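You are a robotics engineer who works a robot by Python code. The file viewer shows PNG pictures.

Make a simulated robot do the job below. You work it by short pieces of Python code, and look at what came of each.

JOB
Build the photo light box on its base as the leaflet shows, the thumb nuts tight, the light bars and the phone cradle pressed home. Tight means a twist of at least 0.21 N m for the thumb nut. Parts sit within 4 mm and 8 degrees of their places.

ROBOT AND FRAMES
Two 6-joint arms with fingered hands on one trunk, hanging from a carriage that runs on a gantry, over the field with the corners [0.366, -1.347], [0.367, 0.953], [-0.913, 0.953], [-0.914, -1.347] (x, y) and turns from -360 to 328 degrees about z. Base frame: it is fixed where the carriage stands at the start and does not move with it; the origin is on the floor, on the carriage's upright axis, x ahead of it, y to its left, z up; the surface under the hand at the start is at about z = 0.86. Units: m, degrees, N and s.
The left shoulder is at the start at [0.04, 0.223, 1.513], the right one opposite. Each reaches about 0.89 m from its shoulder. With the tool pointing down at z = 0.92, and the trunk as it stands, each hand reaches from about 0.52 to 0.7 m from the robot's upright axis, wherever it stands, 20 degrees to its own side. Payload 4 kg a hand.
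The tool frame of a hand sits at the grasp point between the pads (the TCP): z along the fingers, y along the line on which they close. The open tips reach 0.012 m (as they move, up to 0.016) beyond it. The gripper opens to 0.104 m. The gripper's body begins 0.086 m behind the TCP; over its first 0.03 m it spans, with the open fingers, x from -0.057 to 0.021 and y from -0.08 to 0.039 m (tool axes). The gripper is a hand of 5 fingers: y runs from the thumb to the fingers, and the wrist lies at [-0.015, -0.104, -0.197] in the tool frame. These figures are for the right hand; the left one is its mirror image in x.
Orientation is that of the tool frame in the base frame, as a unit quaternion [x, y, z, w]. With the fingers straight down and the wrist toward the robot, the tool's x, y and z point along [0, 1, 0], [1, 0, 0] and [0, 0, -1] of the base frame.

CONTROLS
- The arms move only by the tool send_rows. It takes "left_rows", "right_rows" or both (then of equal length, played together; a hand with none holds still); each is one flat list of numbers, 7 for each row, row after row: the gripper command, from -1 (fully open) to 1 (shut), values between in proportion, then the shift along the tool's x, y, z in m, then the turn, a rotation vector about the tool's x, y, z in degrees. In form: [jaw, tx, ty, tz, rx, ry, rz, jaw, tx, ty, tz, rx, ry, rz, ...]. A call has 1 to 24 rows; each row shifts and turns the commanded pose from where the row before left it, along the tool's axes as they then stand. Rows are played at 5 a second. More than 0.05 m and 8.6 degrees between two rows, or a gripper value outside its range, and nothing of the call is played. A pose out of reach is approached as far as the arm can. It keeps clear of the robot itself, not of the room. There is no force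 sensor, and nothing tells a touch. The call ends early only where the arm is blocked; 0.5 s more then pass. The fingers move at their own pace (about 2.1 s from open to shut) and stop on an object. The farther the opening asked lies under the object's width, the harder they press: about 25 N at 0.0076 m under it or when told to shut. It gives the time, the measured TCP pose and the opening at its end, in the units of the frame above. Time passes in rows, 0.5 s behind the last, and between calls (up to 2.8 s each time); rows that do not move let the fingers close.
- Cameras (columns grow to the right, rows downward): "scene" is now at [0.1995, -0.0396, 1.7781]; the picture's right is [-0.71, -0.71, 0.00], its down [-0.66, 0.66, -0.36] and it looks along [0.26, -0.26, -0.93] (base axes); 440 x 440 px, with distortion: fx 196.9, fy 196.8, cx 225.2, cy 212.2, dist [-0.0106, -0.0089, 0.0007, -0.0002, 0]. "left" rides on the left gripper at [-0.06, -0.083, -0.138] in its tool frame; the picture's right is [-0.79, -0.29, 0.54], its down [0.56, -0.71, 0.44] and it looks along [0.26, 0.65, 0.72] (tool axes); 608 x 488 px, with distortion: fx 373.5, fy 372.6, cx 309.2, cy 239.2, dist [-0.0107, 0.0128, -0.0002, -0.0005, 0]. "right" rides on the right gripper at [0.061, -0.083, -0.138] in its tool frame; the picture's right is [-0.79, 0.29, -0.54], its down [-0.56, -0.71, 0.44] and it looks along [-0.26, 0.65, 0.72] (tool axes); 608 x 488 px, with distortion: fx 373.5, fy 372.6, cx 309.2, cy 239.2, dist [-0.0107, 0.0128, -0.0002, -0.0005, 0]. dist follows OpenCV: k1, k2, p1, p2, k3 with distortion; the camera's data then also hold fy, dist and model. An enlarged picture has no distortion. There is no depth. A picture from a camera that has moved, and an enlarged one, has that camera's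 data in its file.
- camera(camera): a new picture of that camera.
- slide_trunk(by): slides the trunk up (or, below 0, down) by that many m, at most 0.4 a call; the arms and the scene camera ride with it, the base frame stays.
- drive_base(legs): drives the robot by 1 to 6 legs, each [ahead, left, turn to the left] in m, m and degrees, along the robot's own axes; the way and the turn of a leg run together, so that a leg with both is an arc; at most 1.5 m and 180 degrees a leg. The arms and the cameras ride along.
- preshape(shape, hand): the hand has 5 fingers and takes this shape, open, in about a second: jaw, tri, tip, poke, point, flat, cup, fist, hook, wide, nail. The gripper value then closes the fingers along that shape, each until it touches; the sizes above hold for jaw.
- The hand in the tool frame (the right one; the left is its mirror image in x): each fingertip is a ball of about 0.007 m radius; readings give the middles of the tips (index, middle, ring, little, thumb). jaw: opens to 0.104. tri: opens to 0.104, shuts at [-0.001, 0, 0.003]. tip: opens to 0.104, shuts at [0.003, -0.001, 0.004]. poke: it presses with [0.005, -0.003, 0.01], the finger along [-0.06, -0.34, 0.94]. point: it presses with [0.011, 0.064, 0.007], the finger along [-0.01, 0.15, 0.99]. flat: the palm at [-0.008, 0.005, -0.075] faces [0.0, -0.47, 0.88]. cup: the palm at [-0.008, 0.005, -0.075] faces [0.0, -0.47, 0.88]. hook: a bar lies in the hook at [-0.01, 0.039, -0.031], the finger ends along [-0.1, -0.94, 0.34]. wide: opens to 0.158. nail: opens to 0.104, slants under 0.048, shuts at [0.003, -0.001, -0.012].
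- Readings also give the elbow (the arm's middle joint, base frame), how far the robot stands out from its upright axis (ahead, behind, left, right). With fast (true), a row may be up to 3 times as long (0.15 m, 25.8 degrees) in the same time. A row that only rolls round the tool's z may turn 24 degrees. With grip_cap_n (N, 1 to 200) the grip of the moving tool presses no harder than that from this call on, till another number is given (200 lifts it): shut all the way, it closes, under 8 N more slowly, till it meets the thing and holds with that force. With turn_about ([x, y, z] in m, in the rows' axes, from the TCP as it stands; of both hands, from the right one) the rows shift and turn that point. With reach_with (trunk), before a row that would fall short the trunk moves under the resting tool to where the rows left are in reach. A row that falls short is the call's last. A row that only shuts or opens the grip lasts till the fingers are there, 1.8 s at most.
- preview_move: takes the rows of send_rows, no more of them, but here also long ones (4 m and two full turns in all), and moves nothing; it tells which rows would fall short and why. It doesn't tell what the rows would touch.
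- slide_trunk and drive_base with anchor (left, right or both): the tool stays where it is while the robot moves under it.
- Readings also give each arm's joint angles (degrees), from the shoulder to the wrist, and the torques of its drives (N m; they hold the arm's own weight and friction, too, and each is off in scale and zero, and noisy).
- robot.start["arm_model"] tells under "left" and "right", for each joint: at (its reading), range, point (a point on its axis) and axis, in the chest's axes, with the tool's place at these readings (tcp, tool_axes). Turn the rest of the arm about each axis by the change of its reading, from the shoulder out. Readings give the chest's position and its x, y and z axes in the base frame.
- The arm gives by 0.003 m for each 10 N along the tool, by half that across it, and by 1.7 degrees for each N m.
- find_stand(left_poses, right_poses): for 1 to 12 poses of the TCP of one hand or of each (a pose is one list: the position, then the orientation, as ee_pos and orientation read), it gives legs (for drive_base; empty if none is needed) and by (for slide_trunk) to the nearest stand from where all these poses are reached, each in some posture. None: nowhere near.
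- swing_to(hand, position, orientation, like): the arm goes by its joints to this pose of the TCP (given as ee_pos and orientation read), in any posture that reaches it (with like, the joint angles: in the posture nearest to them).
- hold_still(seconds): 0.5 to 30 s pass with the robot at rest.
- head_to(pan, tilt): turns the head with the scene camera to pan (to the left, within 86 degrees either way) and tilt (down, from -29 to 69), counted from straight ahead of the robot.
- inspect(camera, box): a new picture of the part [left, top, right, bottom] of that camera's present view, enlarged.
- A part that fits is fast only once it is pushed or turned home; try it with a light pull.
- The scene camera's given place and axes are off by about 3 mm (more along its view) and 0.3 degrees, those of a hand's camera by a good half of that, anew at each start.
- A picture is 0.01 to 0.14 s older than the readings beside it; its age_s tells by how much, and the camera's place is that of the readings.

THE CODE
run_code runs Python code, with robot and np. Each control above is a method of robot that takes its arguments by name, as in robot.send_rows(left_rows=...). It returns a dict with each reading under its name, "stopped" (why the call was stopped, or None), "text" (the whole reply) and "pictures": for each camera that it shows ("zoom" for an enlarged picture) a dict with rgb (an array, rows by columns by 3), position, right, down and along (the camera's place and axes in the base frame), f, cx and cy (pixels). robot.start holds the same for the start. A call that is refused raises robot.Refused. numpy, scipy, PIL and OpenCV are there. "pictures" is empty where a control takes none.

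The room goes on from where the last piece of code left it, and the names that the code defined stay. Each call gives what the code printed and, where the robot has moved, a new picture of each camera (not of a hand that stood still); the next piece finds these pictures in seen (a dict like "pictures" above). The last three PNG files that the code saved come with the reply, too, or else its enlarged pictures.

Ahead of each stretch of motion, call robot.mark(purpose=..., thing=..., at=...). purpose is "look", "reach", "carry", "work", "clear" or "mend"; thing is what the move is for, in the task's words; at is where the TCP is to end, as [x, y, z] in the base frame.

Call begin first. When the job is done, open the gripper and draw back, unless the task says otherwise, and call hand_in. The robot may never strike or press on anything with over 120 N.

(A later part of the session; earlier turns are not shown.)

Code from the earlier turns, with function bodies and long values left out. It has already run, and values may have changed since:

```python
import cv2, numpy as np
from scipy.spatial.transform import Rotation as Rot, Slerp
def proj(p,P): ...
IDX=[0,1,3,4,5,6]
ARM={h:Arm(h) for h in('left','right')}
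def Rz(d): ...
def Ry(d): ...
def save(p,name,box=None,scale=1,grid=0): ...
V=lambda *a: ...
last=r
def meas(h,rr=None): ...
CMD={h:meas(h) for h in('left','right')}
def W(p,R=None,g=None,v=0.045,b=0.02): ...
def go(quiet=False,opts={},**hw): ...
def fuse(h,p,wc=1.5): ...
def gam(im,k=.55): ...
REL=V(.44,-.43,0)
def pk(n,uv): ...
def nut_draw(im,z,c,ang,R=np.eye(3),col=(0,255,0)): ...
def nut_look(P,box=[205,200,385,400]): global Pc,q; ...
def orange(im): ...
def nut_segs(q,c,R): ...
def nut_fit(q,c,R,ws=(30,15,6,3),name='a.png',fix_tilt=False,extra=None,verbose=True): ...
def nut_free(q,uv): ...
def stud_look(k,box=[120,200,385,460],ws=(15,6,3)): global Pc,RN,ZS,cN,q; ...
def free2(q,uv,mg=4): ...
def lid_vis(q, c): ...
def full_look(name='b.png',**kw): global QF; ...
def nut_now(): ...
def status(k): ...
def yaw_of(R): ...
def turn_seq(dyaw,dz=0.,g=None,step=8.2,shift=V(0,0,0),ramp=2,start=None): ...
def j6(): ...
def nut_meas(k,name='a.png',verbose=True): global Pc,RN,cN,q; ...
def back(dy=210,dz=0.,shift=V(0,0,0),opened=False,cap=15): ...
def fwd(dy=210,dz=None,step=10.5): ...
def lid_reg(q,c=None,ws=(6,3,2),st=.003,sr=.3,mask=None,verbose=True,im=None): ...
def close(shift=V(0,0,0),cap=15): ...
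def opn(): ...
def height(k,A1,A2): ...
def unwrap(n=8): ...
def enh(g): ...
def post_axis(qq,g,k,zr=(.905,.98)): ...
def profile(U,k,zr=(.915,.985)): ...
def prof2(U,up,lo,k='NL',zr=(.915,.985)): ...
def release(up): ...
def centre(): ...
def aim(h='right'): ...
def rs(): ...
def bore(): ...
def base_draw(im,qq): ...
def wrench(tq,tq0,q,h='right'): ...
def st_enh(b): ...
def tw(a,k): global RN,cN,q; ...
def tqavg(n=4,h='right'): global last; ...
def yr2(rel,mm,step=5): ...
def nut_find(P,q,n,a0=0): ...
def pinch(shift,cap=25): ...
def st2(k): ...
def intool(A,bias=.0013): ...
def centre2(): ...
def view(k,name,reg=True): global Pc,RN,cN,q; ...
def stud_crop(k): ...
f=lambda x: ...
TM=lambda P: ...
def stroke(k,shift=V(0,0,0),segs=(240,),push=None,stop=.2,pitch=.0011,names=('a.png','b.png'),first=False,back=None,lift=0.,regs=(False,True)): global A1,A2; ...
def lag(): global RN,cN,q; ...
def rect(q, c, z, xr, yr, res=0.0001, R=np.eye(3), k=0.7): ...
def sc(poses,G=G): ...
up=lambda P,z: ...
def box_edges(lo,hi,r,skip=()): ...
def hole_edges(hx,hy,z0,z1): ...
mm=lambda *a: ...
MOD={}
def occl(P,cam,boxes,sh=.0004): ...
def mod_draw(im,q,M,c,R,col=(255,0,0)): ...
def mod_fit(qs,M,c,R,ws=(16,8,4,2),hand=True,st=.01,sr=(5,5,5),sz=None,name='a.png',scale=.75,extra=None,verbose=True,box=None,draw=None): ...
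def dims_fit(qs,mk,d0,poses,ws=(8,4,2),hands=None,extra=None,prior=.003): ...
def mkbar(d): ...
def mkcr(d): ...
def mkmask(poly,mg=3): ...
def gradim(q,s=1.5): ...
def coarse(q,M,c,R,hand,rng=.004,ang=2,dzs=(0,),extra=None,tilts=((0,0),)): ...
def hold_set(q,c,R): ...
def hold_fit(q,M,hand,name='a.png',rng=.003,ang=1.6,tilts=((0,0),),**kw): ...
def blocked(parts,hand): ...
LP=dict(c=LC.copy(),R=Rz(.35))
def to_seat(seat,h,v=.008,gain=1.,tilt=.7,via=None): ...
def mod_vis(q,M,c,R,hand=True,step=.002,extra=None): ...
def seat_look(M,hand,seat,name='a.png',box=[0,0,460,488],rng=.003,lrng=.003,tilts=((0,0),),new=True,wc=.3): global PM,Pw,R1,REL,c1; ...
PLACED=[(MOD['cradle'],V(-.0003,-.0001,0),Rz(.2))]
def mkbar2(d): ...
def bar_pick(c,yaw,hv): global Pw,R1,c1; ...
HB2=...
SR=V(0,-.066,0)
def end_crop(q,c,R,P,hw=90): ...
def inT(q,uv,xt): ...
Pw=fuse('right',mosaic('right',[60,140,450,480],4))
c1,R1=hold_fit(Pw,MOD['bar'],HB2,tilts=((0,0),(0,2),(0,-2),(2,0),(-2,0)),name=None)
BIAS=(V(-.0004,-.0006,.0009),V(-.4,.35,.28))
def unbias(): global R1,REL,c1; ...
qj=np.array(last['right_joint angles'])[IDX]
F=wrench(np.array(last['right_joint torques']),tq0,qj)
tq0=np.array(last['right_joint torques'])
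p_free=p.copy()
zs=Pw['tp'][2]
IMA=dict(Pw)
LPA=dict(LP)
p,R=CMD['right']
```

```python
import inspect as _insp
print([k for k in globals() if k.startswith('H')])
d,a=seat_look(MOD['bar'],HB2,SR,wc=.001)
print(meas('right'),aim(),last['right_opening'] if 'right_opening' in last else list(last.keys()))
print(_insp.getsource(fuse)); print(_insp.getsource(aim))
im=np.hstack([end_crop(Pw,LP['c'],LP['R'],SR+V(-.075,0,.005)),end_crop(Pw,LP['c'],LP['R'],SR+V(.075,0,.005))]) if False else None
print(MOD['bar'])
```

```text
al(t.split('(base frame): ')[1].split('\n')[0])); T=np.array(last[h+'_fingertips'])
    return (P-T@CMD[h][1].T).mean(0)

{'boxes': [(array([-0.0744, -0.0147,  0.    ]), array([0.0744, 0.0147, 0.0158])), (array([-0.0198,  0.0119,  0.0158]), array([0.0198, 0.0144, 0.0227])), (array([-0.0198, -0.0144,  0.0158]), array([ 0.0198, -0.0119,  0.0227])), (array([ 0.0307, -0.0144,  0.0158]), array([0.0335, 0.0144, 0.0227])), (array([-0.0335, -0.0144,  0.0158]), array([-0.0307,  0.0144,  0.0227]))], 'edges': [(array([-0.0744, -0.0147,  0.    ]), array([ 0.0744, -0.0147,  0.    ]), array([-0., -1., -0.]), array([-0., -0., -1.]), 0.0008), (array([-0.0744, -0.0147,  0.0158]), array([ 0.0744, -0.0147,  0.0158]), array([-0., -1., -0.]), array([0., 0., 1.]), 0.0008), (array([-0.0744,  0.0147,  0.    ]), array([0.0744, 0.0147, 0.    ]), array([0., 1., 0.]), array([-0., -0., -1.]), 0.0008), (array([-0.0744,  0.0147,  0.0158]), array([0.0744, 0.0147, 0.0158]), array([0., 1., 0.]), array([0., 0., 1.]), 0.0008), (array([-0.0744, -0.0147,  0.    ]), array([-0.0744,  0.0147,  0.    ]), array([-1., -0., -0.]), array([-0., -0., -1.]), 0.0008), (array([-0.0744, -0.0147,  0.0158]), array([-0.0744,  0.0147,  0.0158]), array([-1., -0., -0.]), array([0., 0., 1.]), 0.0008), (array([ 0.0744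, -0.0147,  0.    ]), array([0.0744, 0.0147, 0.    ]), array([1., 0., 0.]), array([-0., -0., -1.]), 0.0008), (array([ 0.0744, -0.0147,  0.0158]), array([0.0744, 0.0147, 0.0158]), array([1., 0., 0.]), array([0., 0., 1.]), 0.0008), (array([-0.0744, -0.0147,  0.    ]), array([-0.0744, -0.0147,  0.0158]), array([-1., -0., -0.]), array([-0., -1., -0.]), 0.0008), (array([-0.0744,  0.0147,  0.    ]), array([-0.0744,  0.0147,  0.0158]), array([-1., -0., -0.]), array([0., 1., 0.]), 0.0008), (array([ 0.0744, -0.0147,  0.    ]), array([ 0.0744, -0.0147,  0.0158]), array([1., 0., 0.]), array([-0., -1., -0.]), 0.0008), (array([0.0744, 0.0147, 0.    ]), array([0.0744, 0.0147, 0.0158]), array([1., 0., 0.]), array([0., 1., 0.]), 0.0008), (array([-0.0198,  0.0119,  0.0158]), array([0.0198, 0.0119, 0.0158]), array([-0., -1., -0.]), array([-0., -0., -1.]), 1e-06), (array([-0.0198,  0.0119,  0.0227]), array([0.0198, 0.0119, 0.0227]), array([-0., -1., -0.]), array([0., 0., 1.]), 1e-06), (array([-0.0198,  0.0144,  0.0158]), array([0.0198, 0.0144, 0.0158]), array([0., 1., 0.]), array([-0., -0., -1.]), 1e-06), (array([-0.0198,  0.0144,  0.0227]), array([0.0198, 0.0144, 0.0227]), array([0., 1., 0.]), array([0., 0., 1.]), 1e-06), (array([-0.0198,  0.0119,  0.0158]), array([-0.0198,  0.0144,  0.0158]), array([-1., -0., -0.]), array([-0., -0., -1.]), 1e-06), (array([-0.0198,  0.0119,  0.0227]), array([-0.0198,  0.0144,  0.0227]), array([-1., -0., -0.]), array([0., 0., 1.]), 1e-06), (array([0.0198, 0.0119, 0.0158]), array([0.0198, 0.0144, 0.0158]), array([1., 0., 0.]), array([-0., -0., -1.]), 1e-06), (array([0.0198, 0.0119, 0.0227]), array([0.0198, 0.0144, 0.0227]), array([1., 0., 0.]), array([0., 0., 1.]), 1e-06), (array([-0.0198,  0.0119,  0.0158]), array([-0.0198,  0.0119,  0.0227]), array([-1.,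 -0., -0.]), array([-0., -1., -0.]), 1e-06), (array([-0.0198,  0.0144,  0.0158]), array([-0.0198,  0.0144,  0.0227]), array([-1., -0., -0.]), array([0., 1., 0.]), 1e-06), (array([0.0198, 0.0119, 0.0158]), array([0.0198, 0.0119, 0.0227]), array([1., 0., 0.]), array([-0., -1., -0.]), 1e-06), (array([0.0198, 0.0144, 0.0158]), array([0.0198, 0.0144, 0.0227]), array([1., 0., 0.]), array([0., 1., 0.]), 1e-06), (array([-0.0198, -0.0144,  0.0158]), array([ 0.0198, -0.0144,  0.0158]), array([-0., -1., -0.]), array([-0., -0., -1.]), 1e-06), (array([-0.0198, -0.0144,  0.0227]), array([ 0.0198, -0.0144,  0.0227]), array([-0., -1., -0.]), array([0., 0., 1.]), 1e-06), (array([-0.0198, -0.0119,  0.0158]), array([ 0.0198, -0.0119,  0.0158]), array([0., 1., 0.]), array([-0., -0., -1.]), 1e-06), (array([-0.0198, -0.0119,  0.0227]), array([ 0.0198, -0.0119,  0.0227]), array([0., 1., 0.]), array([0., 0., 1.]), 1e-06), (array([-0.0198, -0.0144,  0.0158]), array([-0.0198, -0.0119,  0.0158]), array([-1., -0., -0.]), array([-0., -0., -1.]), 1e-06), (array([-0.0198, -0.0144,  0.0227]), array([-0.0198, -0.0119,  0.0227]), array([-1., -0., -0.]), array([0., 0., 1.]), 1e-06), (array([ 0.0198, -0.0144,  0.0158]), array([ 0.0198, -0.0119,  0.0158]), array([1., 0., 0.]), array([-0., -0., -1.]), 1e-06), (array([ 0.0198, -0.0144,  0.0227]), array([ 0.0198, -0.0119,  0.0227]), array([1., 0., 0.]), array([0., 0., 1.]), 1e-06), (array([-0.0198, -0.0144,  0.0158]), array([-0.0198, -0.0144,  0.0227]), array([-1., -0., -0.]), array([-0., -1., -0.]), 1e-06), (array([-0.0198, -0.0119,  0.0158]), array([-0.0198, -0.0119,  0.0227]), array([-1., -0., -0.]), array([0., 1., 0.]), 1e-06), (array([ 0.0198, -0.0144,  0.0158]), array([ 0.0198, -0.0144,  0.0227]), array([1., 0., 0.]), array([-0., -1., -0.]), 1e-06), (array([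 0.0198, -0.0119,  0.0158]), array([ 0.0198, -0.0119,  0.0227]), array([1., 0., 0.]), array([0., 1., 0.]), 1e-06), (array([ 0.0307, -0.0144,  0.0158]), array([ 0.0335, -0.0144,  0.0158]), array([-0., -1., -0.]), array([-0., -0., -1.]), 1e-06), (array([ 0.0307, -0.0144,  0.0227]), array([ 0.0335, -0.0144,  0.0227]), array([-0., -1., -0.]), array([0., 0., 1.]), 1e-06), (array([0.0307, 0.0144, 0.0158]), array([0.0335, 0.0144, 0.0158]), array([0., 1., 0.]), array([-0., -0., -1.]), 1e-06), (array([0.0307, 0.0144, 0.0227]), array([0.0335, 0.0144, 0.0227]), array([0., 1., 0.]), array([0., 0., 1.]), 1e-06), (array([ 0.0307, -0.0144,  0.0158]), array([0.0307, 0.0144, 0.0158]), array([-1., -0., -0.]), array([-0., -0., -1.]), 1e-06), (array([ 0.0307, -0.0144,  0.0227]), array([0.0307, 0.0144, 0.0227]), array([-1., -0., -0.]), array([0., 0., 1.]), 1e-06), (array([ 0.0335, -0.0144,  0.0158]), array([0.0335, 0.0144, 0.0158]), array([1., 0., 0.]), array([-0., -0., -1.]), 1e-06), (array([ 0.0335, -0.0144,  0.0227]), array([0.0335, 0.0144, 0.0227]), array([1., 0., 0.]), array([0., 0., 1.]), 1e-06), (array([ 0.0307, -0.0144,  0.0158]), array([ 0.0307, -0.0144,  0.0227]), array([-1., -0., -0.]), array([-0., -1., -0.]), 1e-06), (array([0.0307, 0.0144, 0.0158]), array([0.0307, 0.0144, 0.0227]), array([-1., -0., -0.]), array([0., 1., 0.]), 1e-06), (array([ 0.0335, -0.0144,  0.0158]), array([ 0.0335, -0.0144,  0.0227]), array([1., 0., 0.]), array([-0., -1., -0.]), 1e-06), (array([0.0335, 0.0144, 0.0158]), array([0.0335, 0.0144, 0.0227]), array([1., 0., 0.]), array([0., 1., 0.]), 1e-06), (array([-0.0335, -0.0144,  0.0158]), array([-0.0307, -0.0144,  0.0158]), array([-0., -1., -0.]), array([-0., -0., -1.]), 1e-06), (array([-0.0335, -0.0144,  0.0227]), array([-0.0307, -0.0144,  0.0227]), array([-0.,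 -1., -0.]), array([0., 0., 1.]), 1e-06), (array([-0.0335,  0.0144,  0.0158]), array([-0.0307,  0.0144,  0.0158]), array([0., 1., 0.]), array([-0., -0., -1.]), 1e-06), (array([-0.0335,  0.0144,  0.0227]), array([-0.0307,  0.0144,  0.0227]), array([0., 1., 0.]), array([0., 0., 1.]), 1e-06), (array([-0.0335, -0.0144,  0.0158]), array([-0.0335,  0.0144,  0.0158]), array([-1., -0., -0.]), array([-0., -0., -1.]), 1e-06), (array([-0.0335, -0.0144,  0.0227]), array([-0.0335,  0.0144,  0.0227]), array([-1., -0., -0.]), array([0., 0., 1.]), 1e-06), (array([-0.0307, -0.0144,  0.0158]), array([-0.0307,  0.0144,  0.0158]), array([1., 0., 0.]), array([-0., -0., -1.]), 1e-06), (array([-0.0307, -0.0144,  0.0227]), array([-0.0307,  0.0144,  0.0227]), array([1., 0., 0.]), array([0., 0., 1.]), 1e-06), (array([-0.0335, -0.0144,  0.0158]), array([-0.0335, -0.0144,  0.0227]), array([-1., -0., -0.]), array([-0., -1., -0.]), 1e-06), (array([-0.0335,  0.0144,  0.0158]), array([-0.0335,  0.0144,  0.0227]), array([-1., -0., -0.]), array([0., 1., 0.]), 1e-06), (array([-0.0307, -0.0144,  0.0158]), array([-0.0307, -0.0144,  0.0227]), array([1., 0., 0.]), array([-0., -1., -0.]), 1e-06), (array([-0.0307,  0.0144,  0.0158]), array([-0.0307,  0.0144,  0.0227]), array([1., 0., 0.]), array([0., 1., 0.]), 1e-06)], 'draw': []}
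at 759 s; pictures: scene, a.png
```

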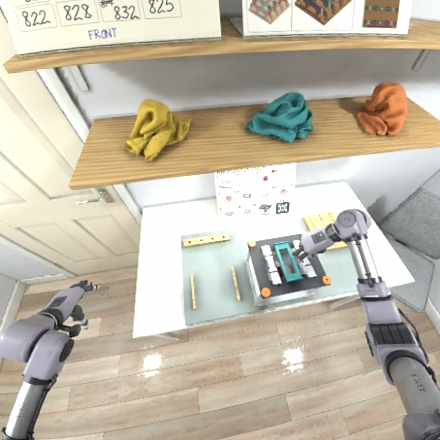

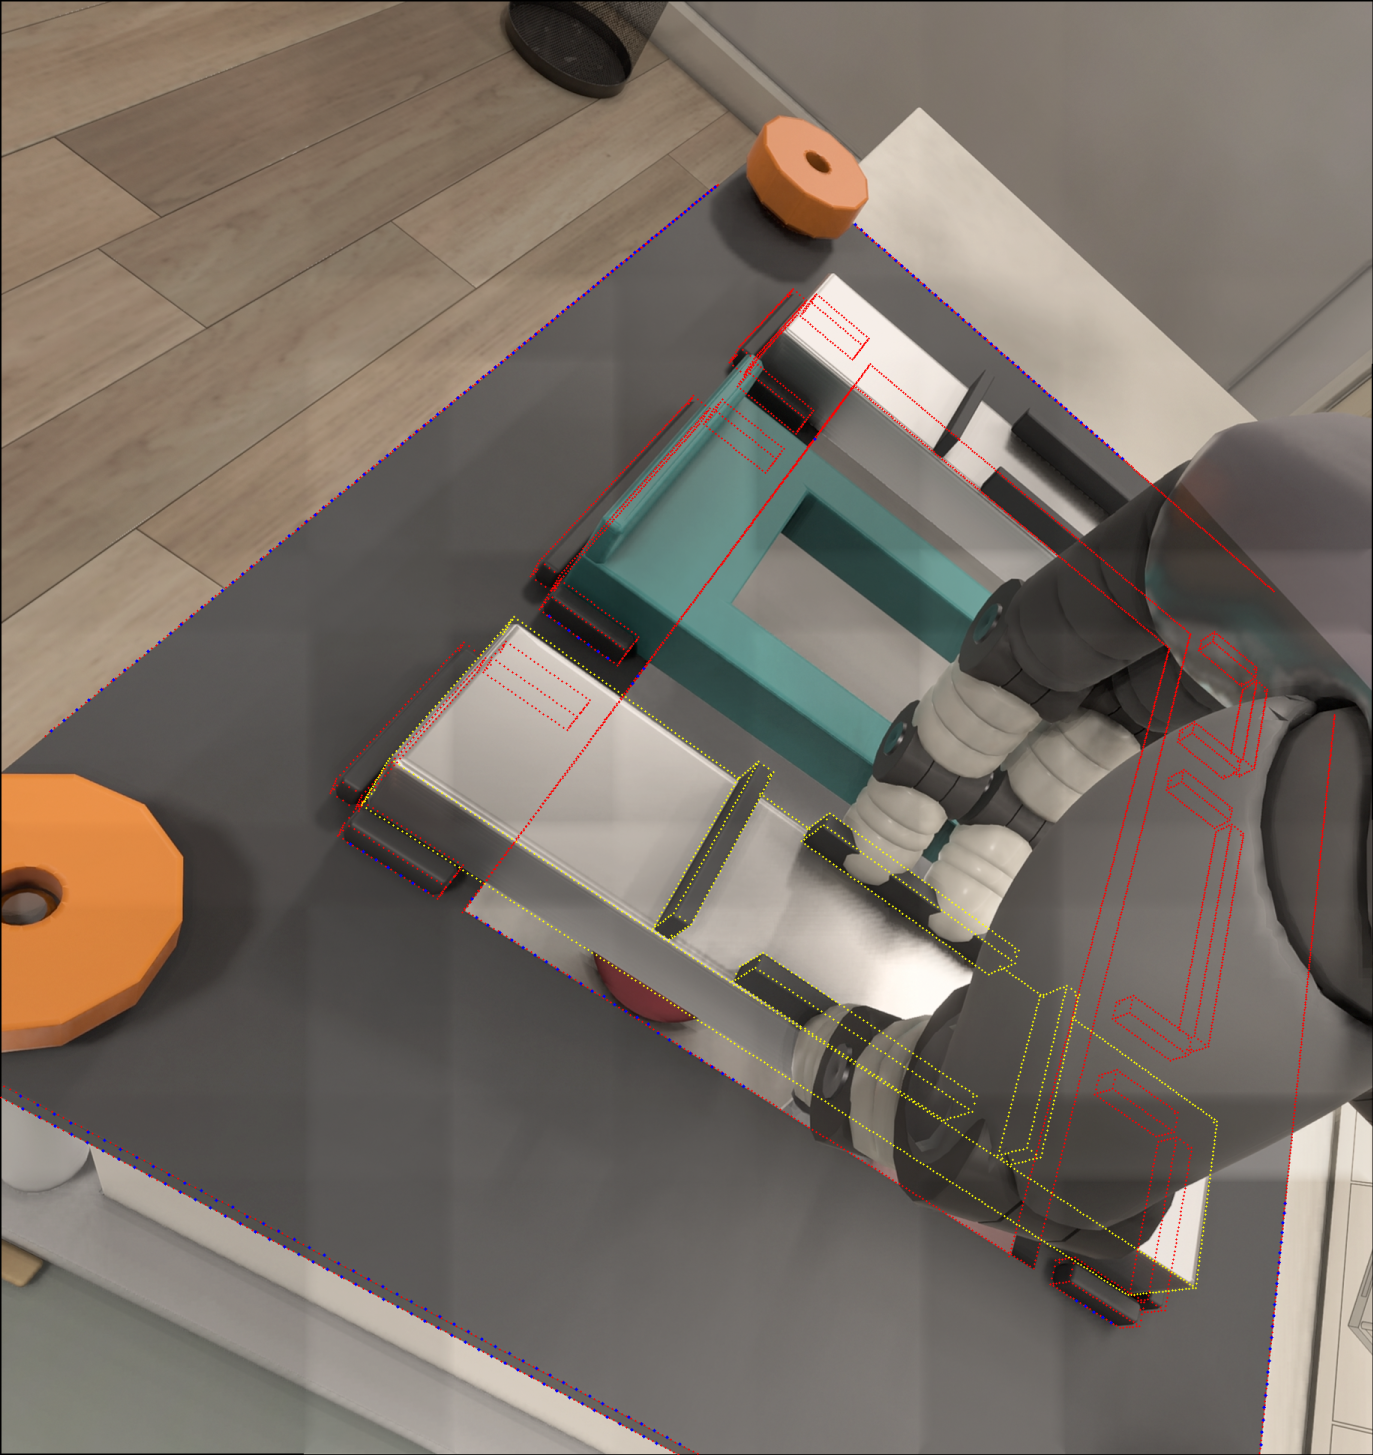

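```python
print((REL[0]*1000).round(2),REL[1].round(2)); print(meas('right')[0],aim(),CMD['right'][0]); print(last['right_joint torques'],tq0)
print(LP)
im=np.hstack([end_crop(Pw,LP['c'],LP['R'],SR+V(-.068,-.010,.005),hw=110),end_crop(Pw,LP['c'],LP['R'],SR+V(.068,-.012,.005),hw=110)])
save(im,'a.png')
```

```text
[-0.58 -1.1   3.81] [-0.93  1.75  0.8 ]
[ 0.2409 -0.3856  1.0821] [ 0.2411 -0.3858  1.0822] [ 0.2417 -0.3859  1.0822]
[10.27, 6.18, -0.29, 6.4, 0.25, 0.08, 0.04] [ 9.51  6.09 -0.51  6.23  0.13  0.2   0.07]
{'c': array([ 0.2423, -0.3183,  1.0562]), 'R': array([[ 1.    , -0.0081,  0.0019],
       [ 0.0081,  1.    , -0.0012],
       [-0.0019,  0.0012,  1.    ]])}
at 759 s; pictures: scene, a.png
```

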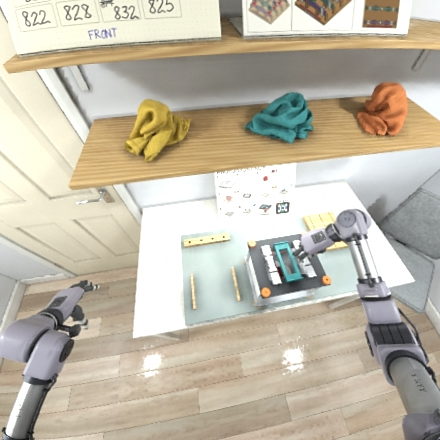

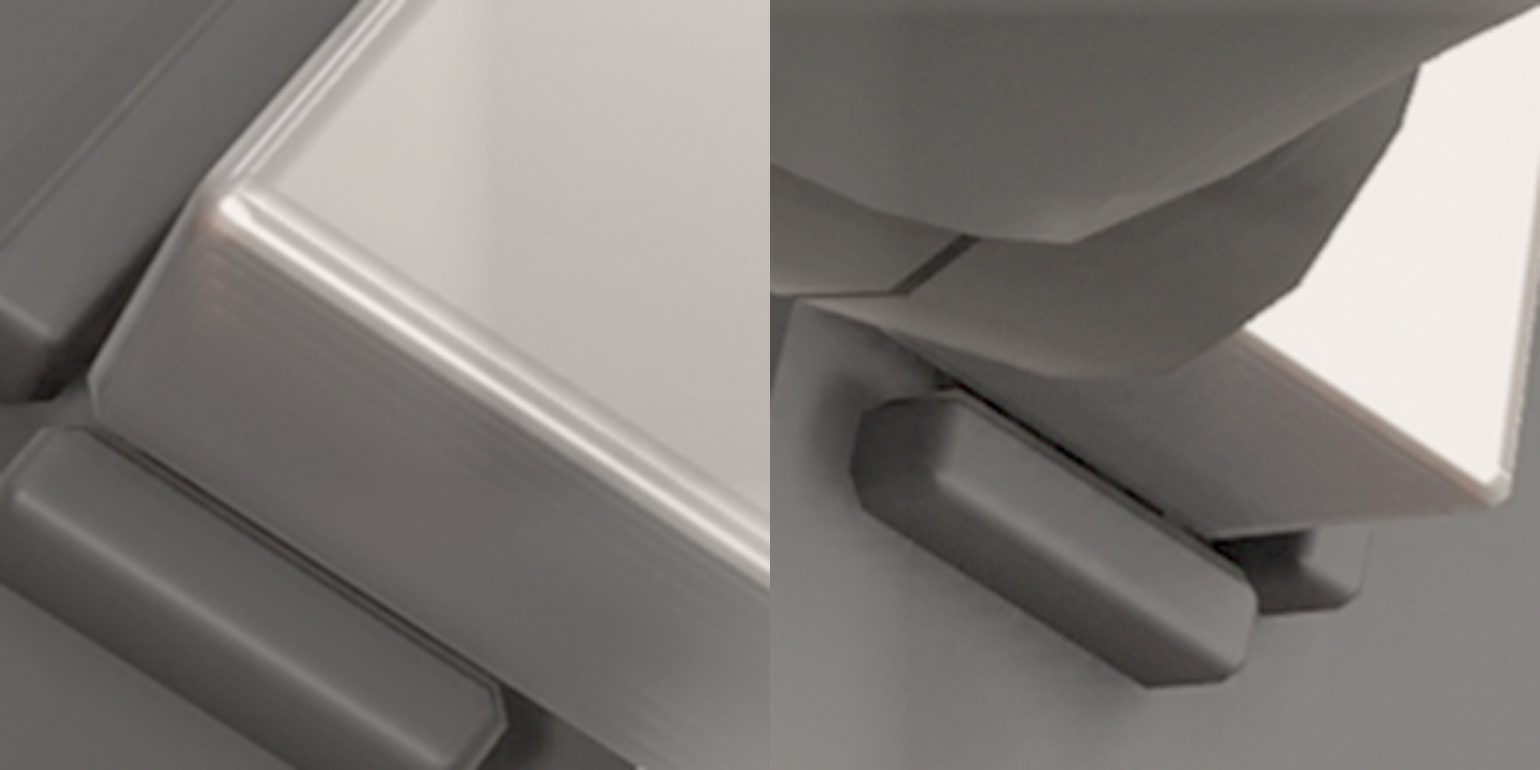

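```python
unbias(); rs()
robot.mark(purpose='mend',thing='light bar',at=[0.2415,-0.385,1.079])
to_seat(SR,.0006,v=.006,gain=1.,tilt=.8,via=.0029)
d,a=seat_look(MOD['bar'],HB2,SR,wc=.001,name=None)
print(meas('right')[0],aim(),CMD['right'][0])
im=np.hstack([end_crop(Pw,LP['c'],LP['R'],SR+V(-.068,-.010,.005),hw=110),end_crop(Pw,LP['c'],LP['R'],SR+V(.068,-.012,.005),hw=110)])
save(im,'a.png')
```

```text
unbiased [-0.18 -0.5   2.91] [-0.53  1.4   0.52]
["right joints allow a turn about the tool's z of: [200.0, -10.0]"]
right t 759.3 p [ 0.2407 -0.3856  1.0797] err mm [-0.2 -0.1 -0.2] deg [-0.   0.3  0. ] open 0.0218 q [18.4, 31.5, 0.0, 89.3, 70.9, -104.7, -81.7] tq [9.16, 6.21, -0.07, 5.96, 0.04, 0.49, -0.03]
fit [ 0.2428 -0.3856  1.0575] rot [-0.44 -0.3   0.89] res 0.45 1.66 [33, 25, 13, 3, 6, 6, 15, 4, 6, 13, 13] sd [0.06 0.09 0.17 0.27 0.13 0.08]
  in tool mm [-1.6 -0.4 22.4] rot vs hand [-1.42  0.84 -1.53]
fit [ 0.2422 -0.3189  1.0552] rot [0.11 0.14 0.39] res 0.24 0.51 [45, 45, 51, 98, 23, 25, 5, 7, 7, 5] sd [0.05 0.03 0.05 0.03 0.07 0.02]
== part off seat mm [ 0.12 -0.68  2.41] deg [-0.55 -0.43  0.5 ] | tq [9.16, 6.21, -0.07, 5.96, 0.04, 0.49, -0.03]
[ 0.2407 -0.3856  1.0797] [ 0.2408 -0.3857  1.0803] [ 0.2409 -0.3855  1.0799]
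at 759 s; pictures: scene, a.png
```

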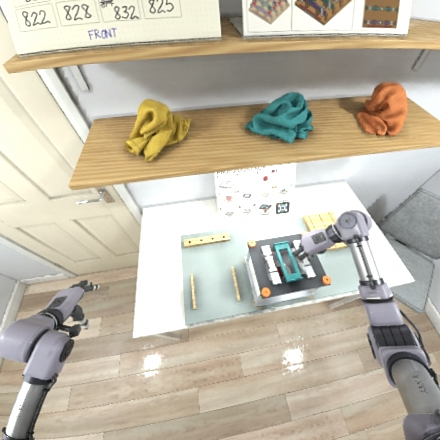

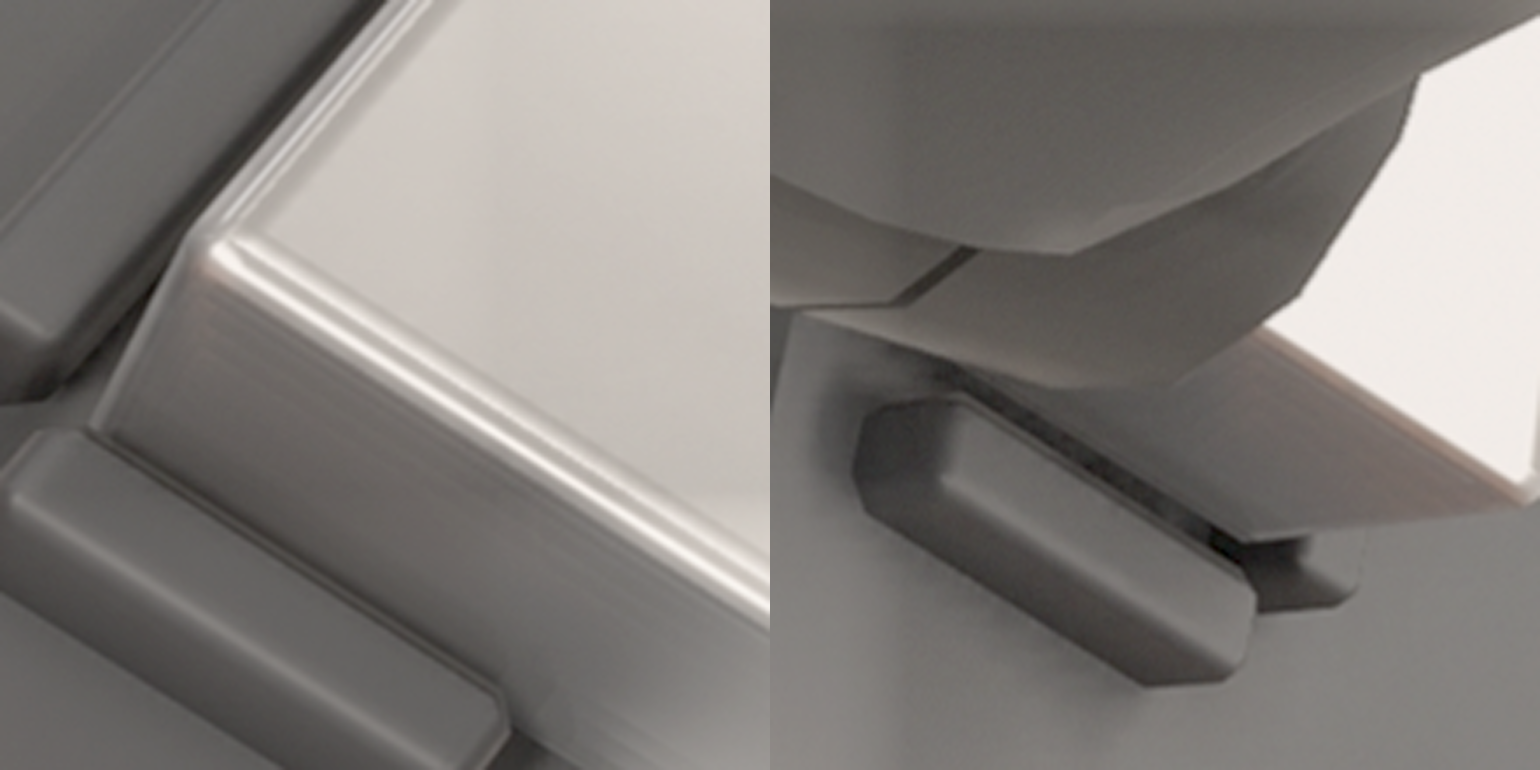

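```python
rs(); tq0=np.array(last['right_joint torques']); qj=np.array(last['right_joint angles']); p_free=CMD['right'][0].copy()
robot.mark(purpose='work',thing='light bar',at=[0.2405,-0.3855,1.0775])
Rq=Ry(.3)@Rz(-.15)@CMD['right'][1]
go(right=[W(p_free+V(-.0006,.0002,-.0035),Rq,v=.006,b=0),W(p_free+V(-.0022,.0012,-.0125),Rq,v=.01,b=0)])
print(wrench(np.array(last['right_joint torques']),tq0,qj))
d,a=seat_look(MOD['bar'],HB2,SR,wc=.001,name=None)
print(meas('right')[0],aim(),CMD['right'][0])
im=np.hstack([end_crop(Pw,LP['c'],LP['R'],SR+V(-.068,-.010,.005),hw=110),end_crop(Pw,LP['c'],LP['R'],SR+V(.068,-.012,.005),hw=110)])
save(im,'a.png')
```

```text
["right joints allow a turn about the tool's z of: [210.0, -10.0]"]
right t 760.2 p [ 0.2429 -0.3852  1.0771] err mm [ 4.3 -0.7  9.3] deg [-0.  -0.5  0.3] open 0.0223 q [18.1, 31.2, 0.0, 89.1, 70.6, -104.2, -82.4] tq [3.81, 4.78, -0.5, 1.4, -0.94, 0.82, -0.27]
(array([-7.97,  4.85,  3.37,  2.09]), array([0.62, 0.85, 0.42, 0.19]))
fit [ 0.2444 -0.3847  1.0558] rot [-0.33  0.16  0.87] res 0.29 0.75 [33, 25, 13, 3, 6, 6, 15, 4, 6, 13, 13] sd [0.05 0.09 0.15 0.24 0.12 0.07]
  in tool mm [-1.3 -0.3 20.9] rot vs hand [-1.41  1.65 -1.63]
fit [ 0.2435 -0.3182  1.0554] rot [0.19 0.11 0.43] res 0.24 0.5 [44, 44, 52, 98, 23, 24, 6, 7, 7, 5] sd [0.05 0.03 0.05 0.03 0.06 0.02]
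== part off seat mm [ 0.41 -0.51  0.65] deg [-0.52  0.05  0.44] | tq [3.81, 4.78, -0.5, 1.4, -0.94, 0.82, -0.27]
[ 0.2429 -0.3852  1.0771] [ 0.2382 -0.3846  1.0675] [ 0.2386 -0.3845  1.0678]
at 760 s; pictures: scene, right, a.png
```

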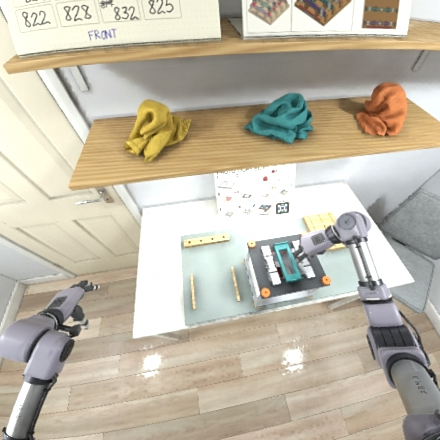

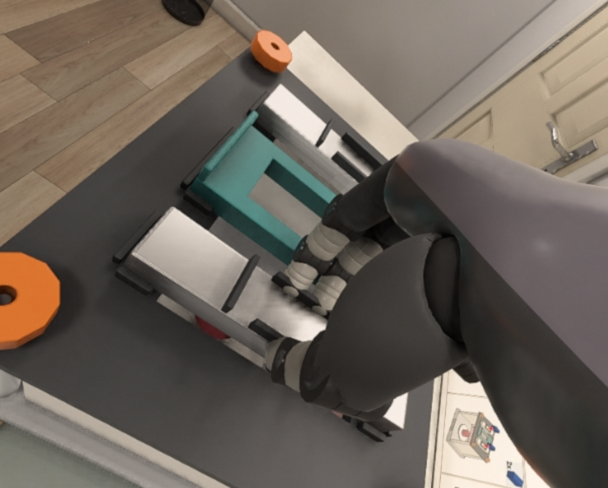

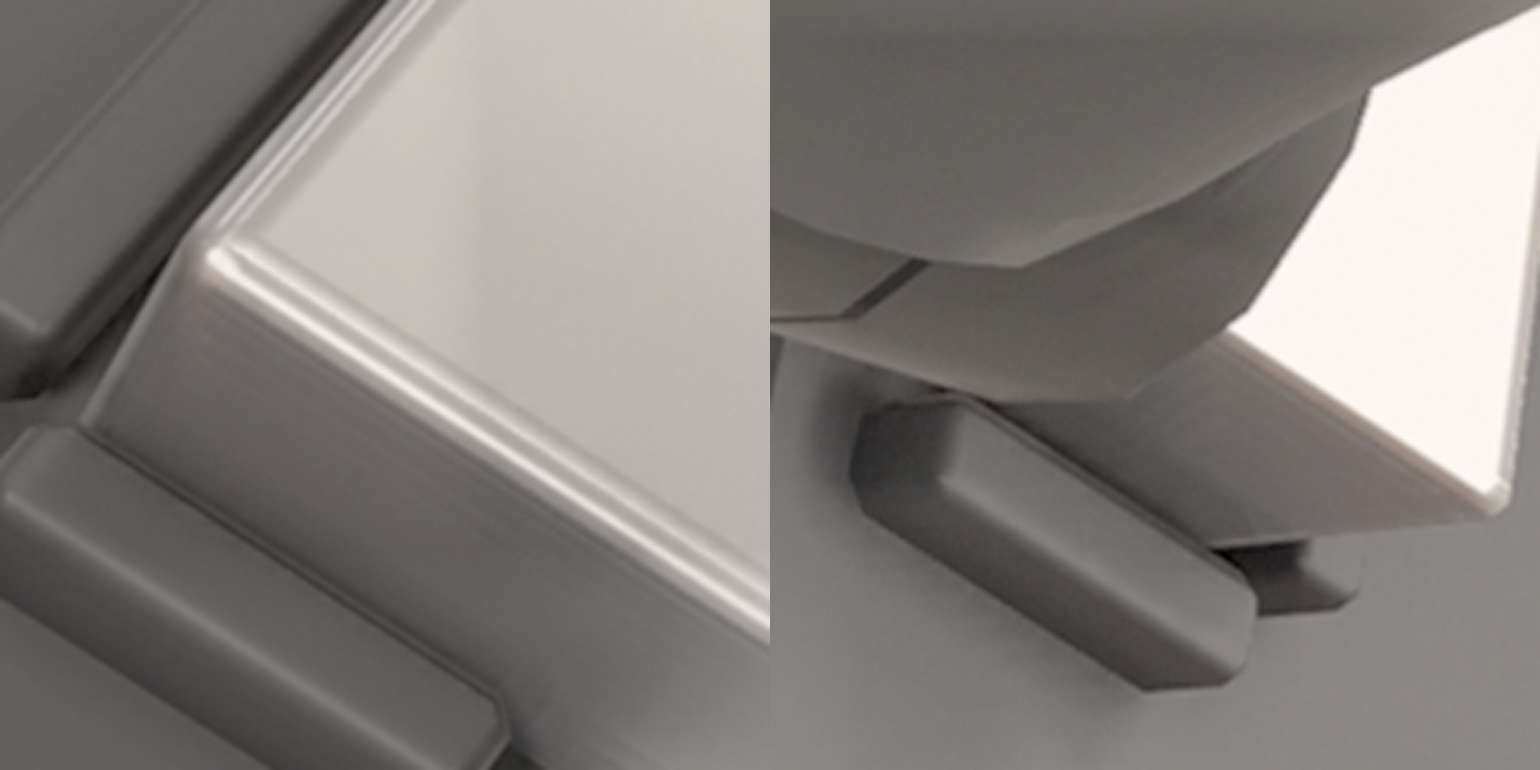

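```python
import types
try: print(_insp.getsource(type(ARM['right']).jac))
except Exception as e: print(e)
print(IDX, qj)
for qq in (qj[IDX],np.radians(qj[IDX]),np.radians(qj)):
    try: print(wrench(np.array(last['right_joint torques']),tq0,qq))
    except Exception as e: print(e)
```

```text
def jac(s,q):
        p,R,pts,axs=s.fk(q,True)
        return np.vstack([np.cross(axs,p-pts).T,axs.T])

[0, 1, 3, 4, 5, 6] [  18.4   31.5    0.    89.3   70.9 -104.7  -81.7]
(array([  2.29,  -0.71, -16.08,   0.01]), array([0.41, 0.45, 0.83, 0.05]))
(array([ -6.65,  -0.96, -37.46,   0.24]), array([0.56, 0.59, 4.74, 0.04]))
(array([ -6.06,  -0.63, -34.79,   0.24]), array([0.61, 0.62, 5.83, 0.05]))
at 760 s; pictures: none, as the robot has not moved
```

```python
qj6=qj[IDX]
go(right=[W(p_free+V(-.0052,.0018,-.0178),Rq,v=.01,b=0)])
print(wrench(np.array(last['right_joint torques']),tq0,qj6))
d,a=seat_look(MOD['bar'],HB2,SR,wc=.001,name=None)
print(meas('right')[0],aim(),CMD['right'][0])
IMA=np.hstack([end_crop(Pw,LP['c'],LP['R'],SR+V(-.068,-.010,.005),hw=110),end_crop(Pw,LP['c'],LP['R'],SR+V(.068,-.012,.005),hw=110)])
save(IMA,'a.png')
```

```text
["right joints allow a turn about the tool's z of: [210.0, -10.0]"]
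right t 760.9 p [ 0.2411 -0.3857  1.076 ] err mm [ 5.5 -1.8 13.5] deg [ 0.1 -0.8  0.3] open 0.0231 q [17.4, 31.4, 0.0, 89.6, 70.8, -103.6, -82.5] tq [0.01, 3.95, -0.21, -1.5, -1.3, -0.85, -0.09]
(array([ -4.48,  -1.35, -21.  ,   0.04]), array([0.41, 0.45, 0.83, 0.05]))
fit [ 0.2429 -0.3854  1.0564] rot [-0.5   0.33  0.79] res 0.5 1.04 [33, 25, 13, 4, 6, 6, 15, 4, 6, 13, 13] sd [0.06 0.1  0.2  0.27 0.16 0.09]
  in tool mm [-1.2 -0.7 20. ] rot vs hand [-1.62  2.26 -1.74]
fit [ 0.2422 -0.3189  1.0563] rot [0.19 0.03 0.37] res 0.24 0.51 [44, 44, 52, 98, 23, 24, 6, 5, 7, 5, 7, 5] sd [0.05 0.03 0.05 0.03 0.06 0.02]
== part off seat mm [ 0.32 -0.48  0.34] deg [-0.69  0.31  0.42] | tq [0.01, 3.95, -0.21, -1.5, -1.3, -0.85, -0.09]
[ 0.2411 -0.3857  1.076 ] [ 0.2355 -0.3835  1.0624] [ 0.2356 -0.3839  1.0625]
at 761 s; pictures: scene, a.png
```

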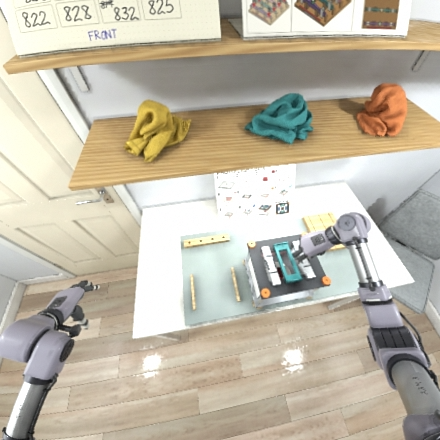

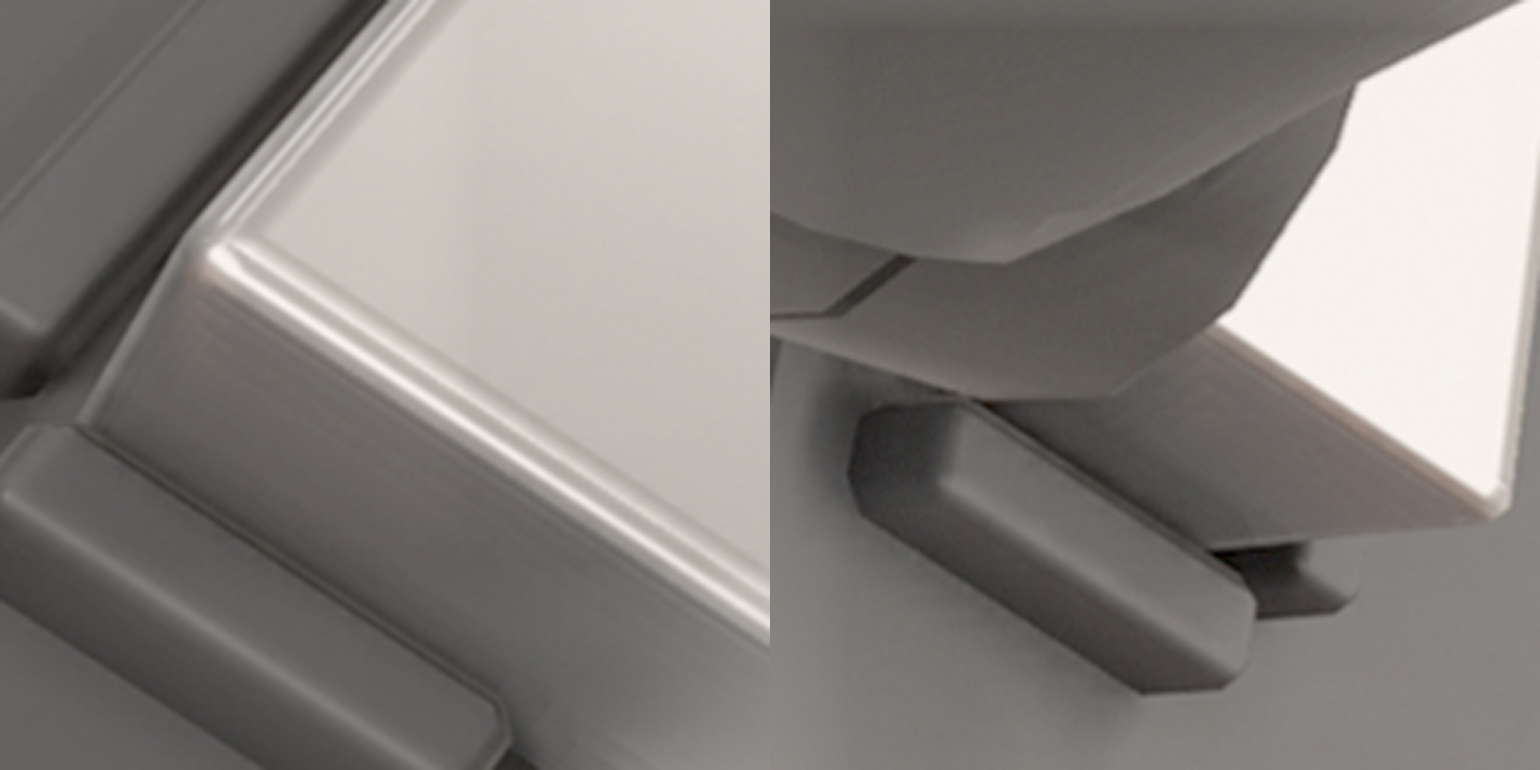

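```python
RELA=REL
robot.mark(purpose='work',thing='light bar',at=[0.241,-0.3856,1.081])
go(right=[W(V(p_free[0],p_free[1],1.0785),Rq,v=.02,b=0),W(V(p_free[0],p_free[1],1.0818),Rq,v=.008,b=0)])
print(wrench(np.array(last['right_joint torques']),tq0,qj6))
d,a=seat_look(MOD['bar'],HB2,SR,wc=.001,name=None)
print(meas('right')[0],aim(),CMD['right'][0])
im=np.hstack([end_crop(Pw,LP['c'],LP['R'],SR+V(-.068,-.010,.005),hw=110),end_crop(Pw,LP['c'],LP['R'],SR+V(.068,-.012,.005),hw=110)])
save(np.vstack([IMA,im]),'a.png',scale=.8)
```

```text
["right joints allow a turn about the tool's z of: [200.0, -10.0]"]
right t 761.9 p [ 0.2409 -0.3852  1.0815] err mm [ 0.1  0.5 -0.3] deg [-0.  -0.1  0.2] open 0.0215 q [18.4, 31.7, 0.0, 89.6, 71.2, -104.8, -81.5] tq [9.73, 6.32, -0.13, 5.86, 0.04, 0.21, -0.03]
(array([-0.94, -0.37,  1.31,  0.05]), array([0.41, 0.45, 0.83, 0.05]))
fit [ 0.2425 -0.3857  1.0602] rot [-2.02  1.    0.89] res 0.29 0.7 [33, 25, 13, 3, 6, 6, 15, 4, 6, 13, 13] sd [0.06 0.1  0.17 0.25 0.15 0.07]
  in tool mm [-1.1 -0.7 22.1] rot vs hand [-3.02  2.23 -1.56]
fit [ 0.2427 -0.3179  1.0562] rot [0.15 0.1  0.39] res 0.24 0.51 [46, 46, 51, 98, 22, 25, 4, 7, 7, 4] sd [0.05 0.03 0.06 0.04 0.07 0.02]
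== part off seat mm [-0.66 -1.77  4.16] deg [-2.16  0.91  0.5 ] | tq [9.73, 6.32, -0.13, 5.86, 0.04, 0.21, -0.03]
[ 0.2409 -0.3852  1.0815] [ 0.2408 -0.3855  1.0817] [ 0.2408 -0.3857  1.0818]
at 762 s; pictures: scene, right, a.png
```

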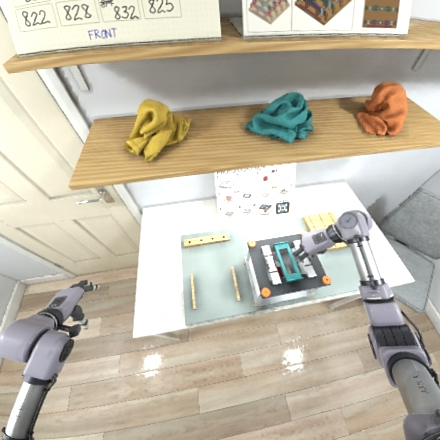

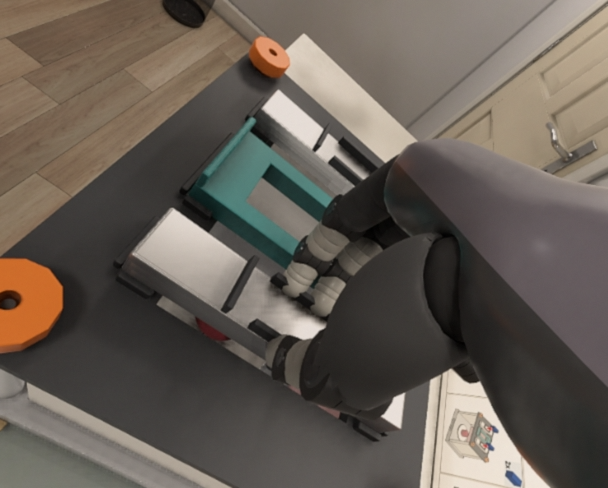

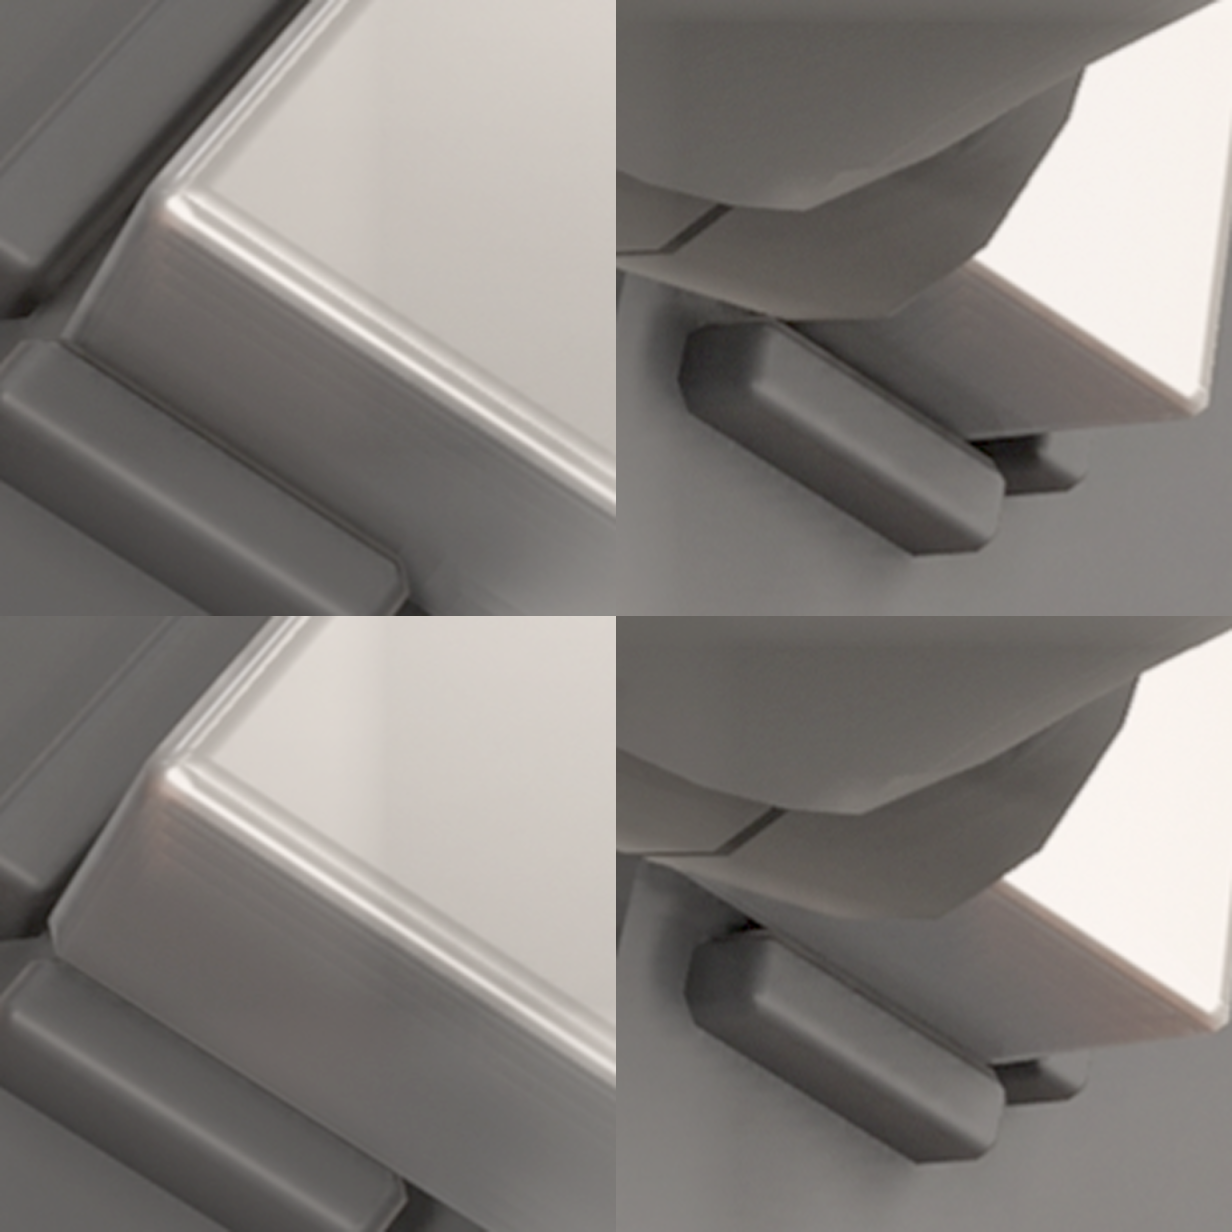

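```python
print(last['text'][:1800])
for b in MOD['cradle']['boxes']: print((b[0]*1000).round(1),(b[1]*1000).round(1))
print('lid');
for b in MOD['lid']['boxes']: print((b[0]*1000).round(1),(b[1]*1000).round(1))
print([ (c*1000).round(1) for m,c,R in PLACED])
u=proj(Pw,LP['c']+LP['R']@V(0,-.045,.018)); 
save(cv2.resize(gam(Pw['rgb'],.6)[int(u[1])-260:int(u[1])+200,int(u[0])-260:int(u[0])+200],None,fx=2.5,fy=2.5,interpolation=cv2.INTER_CUBIC),'a.png')
```

```text
clock: 761.9
left_ee_pos: [0.1972, 0.3766, 1.1007]
left_orientation: [0.707, 0.707, 0.0, 0.0]
left_opening: 0.1037
left_shape: jaw
left_fingertips: [[-0.0108, 0.058, 0.0033], [0.0102, 0.0593, 0.0045], [0.0313, 0.0588, -0.0001], [0.0547, 0.0553, -0.0186], [-0.0004, -0.0586, 0.0022]]
left_joint angles: [-16.8, 42.5, 0.0, 123.0, 26.4, -63.9, 24.2]
left_joint torques: [9.41, 10.85, -0.34, 7.96, -1.26, 0.74, 0.1]
left_elbow: [-0.2213, 0.4328, 1.2593]
right_ee_pos: [0.2409, -0.3852, 1.0815]
right_orientation: [-0.021, 1.0, 0.009, 0.01]
right_opening: 0.0215
right_shape: tri
right_fingertips: [[0.0068, 0.0186, 0.0028], [-0.0102, 0.0183, 0.0031], [-0.027, -0.0046, -0.0659], [-0.0417, -0.0079, -0.0703], [-0.0004, -0.0152, 0.0022]]
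right_joint angles: [18.4, 31.7, 0.0, 89.6, 71.2, -104.8, -81.5]
right_joint torques: [9.73, 6.32, -0.13, 5.86, 0.04, 0.21, -0.03]
right_elbow: [-0.0567, -0.4245, 1.2462]
right joints allow a turn about the tool's z of: [200.0, -10.0]
trunk travel left (down, up): [-0.766, 0.034]
robot x, y, heading: [-0.221, -0.0268, 0.1]
stands out: [0.518, 0.094, 0.534, 0.522]
chest position: [-0.2183, -0.0237, 1.5119]
chest axes: [[1.0, -0.0003, -0.0001], [0.0003, 1.0, 0.0001], [0.0001, -0.0001, 1.0]]
head pan, tilt: [-10.1, 55.0]
[-74.5 -28.8   0. ] [ 74.5 -18.1  13.7]
[-74.5  18.1   0. ] [74.5 28.8 13.7]
[-74.5 -28.8   0. ] [-49.7  28.8  13.7]
[ 49.7 -28.8   0. ] [74.5 28.8 13.7]
[-74.5 -28.8  13.7] [-70.5  28.8  23.7]
[ 70.5 -28.8  13.7] [74.5 28.8 23.7]
lid
[-110. -130.   -8.] [110. -85.   0.]
[-110.   85.   -8.] [110. 130.   0.]
[-110. -130.   -8.] [-55. 130.   0.]
[  55. -130.   -8.] [110. 130.   0.]
[-79.7 -29.    0. ] [-75.7  29.    5. ]
[-75.  -33.7   0. ] [-59.  -29.7   5. ]
[-75.   29.7   0. ] [-59.   33.7   5. ]
[ 75.7 -29.    0. ] [79.7 29.   5. ]
[ 59.  -33.7   0. ] [ 75.  -29.7   5. ]
[59.  29.7  0. ] [75.  33.7  5. ]
[-79.7  51.    0. ] [-75.7  81.    5. ]
[-75.   46.3   0. ] [-59.   50.3   5. ]
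[-75.   81.7   0. ] [-59.   85.7   5. ]
[75.7 51.   0. ] [79.7 81.   5. ]
[59.  46.3  0. ] [75.  50.3  5. ]
[59.  81.7  0. ] [75.  85.7  5. ]
[-79.7 -81.    0. ] [-75.7 -51.    5. ]
[-75.  -85.7   0. ] [-59.  -81.7   5. ]
[-75.  -50.3   0. ] [-59.  -46.3   5. ]
[ 75.7 -81.    0. ] [ 79.7 -51.    5. ]
[ 59.  -85.7   0. ] [ 75.  -81.7   5. ]
[ 59.  -50.3   0. ] [ 75.  -46.3   5. ]
[-110. -130.    0.] [ -80. -100.   16.]
[-110.  100.    0.] [-80. 130.  16.]
[  80. -130.    0.] [ 110. -100.   16.]
[ 80. 100.   0.] [110. 130.  16.]
[array([-0.3, -0.1,  0. ]), array([ 0., 66.,  0.])]
at 762 s; pictures: a.png
```

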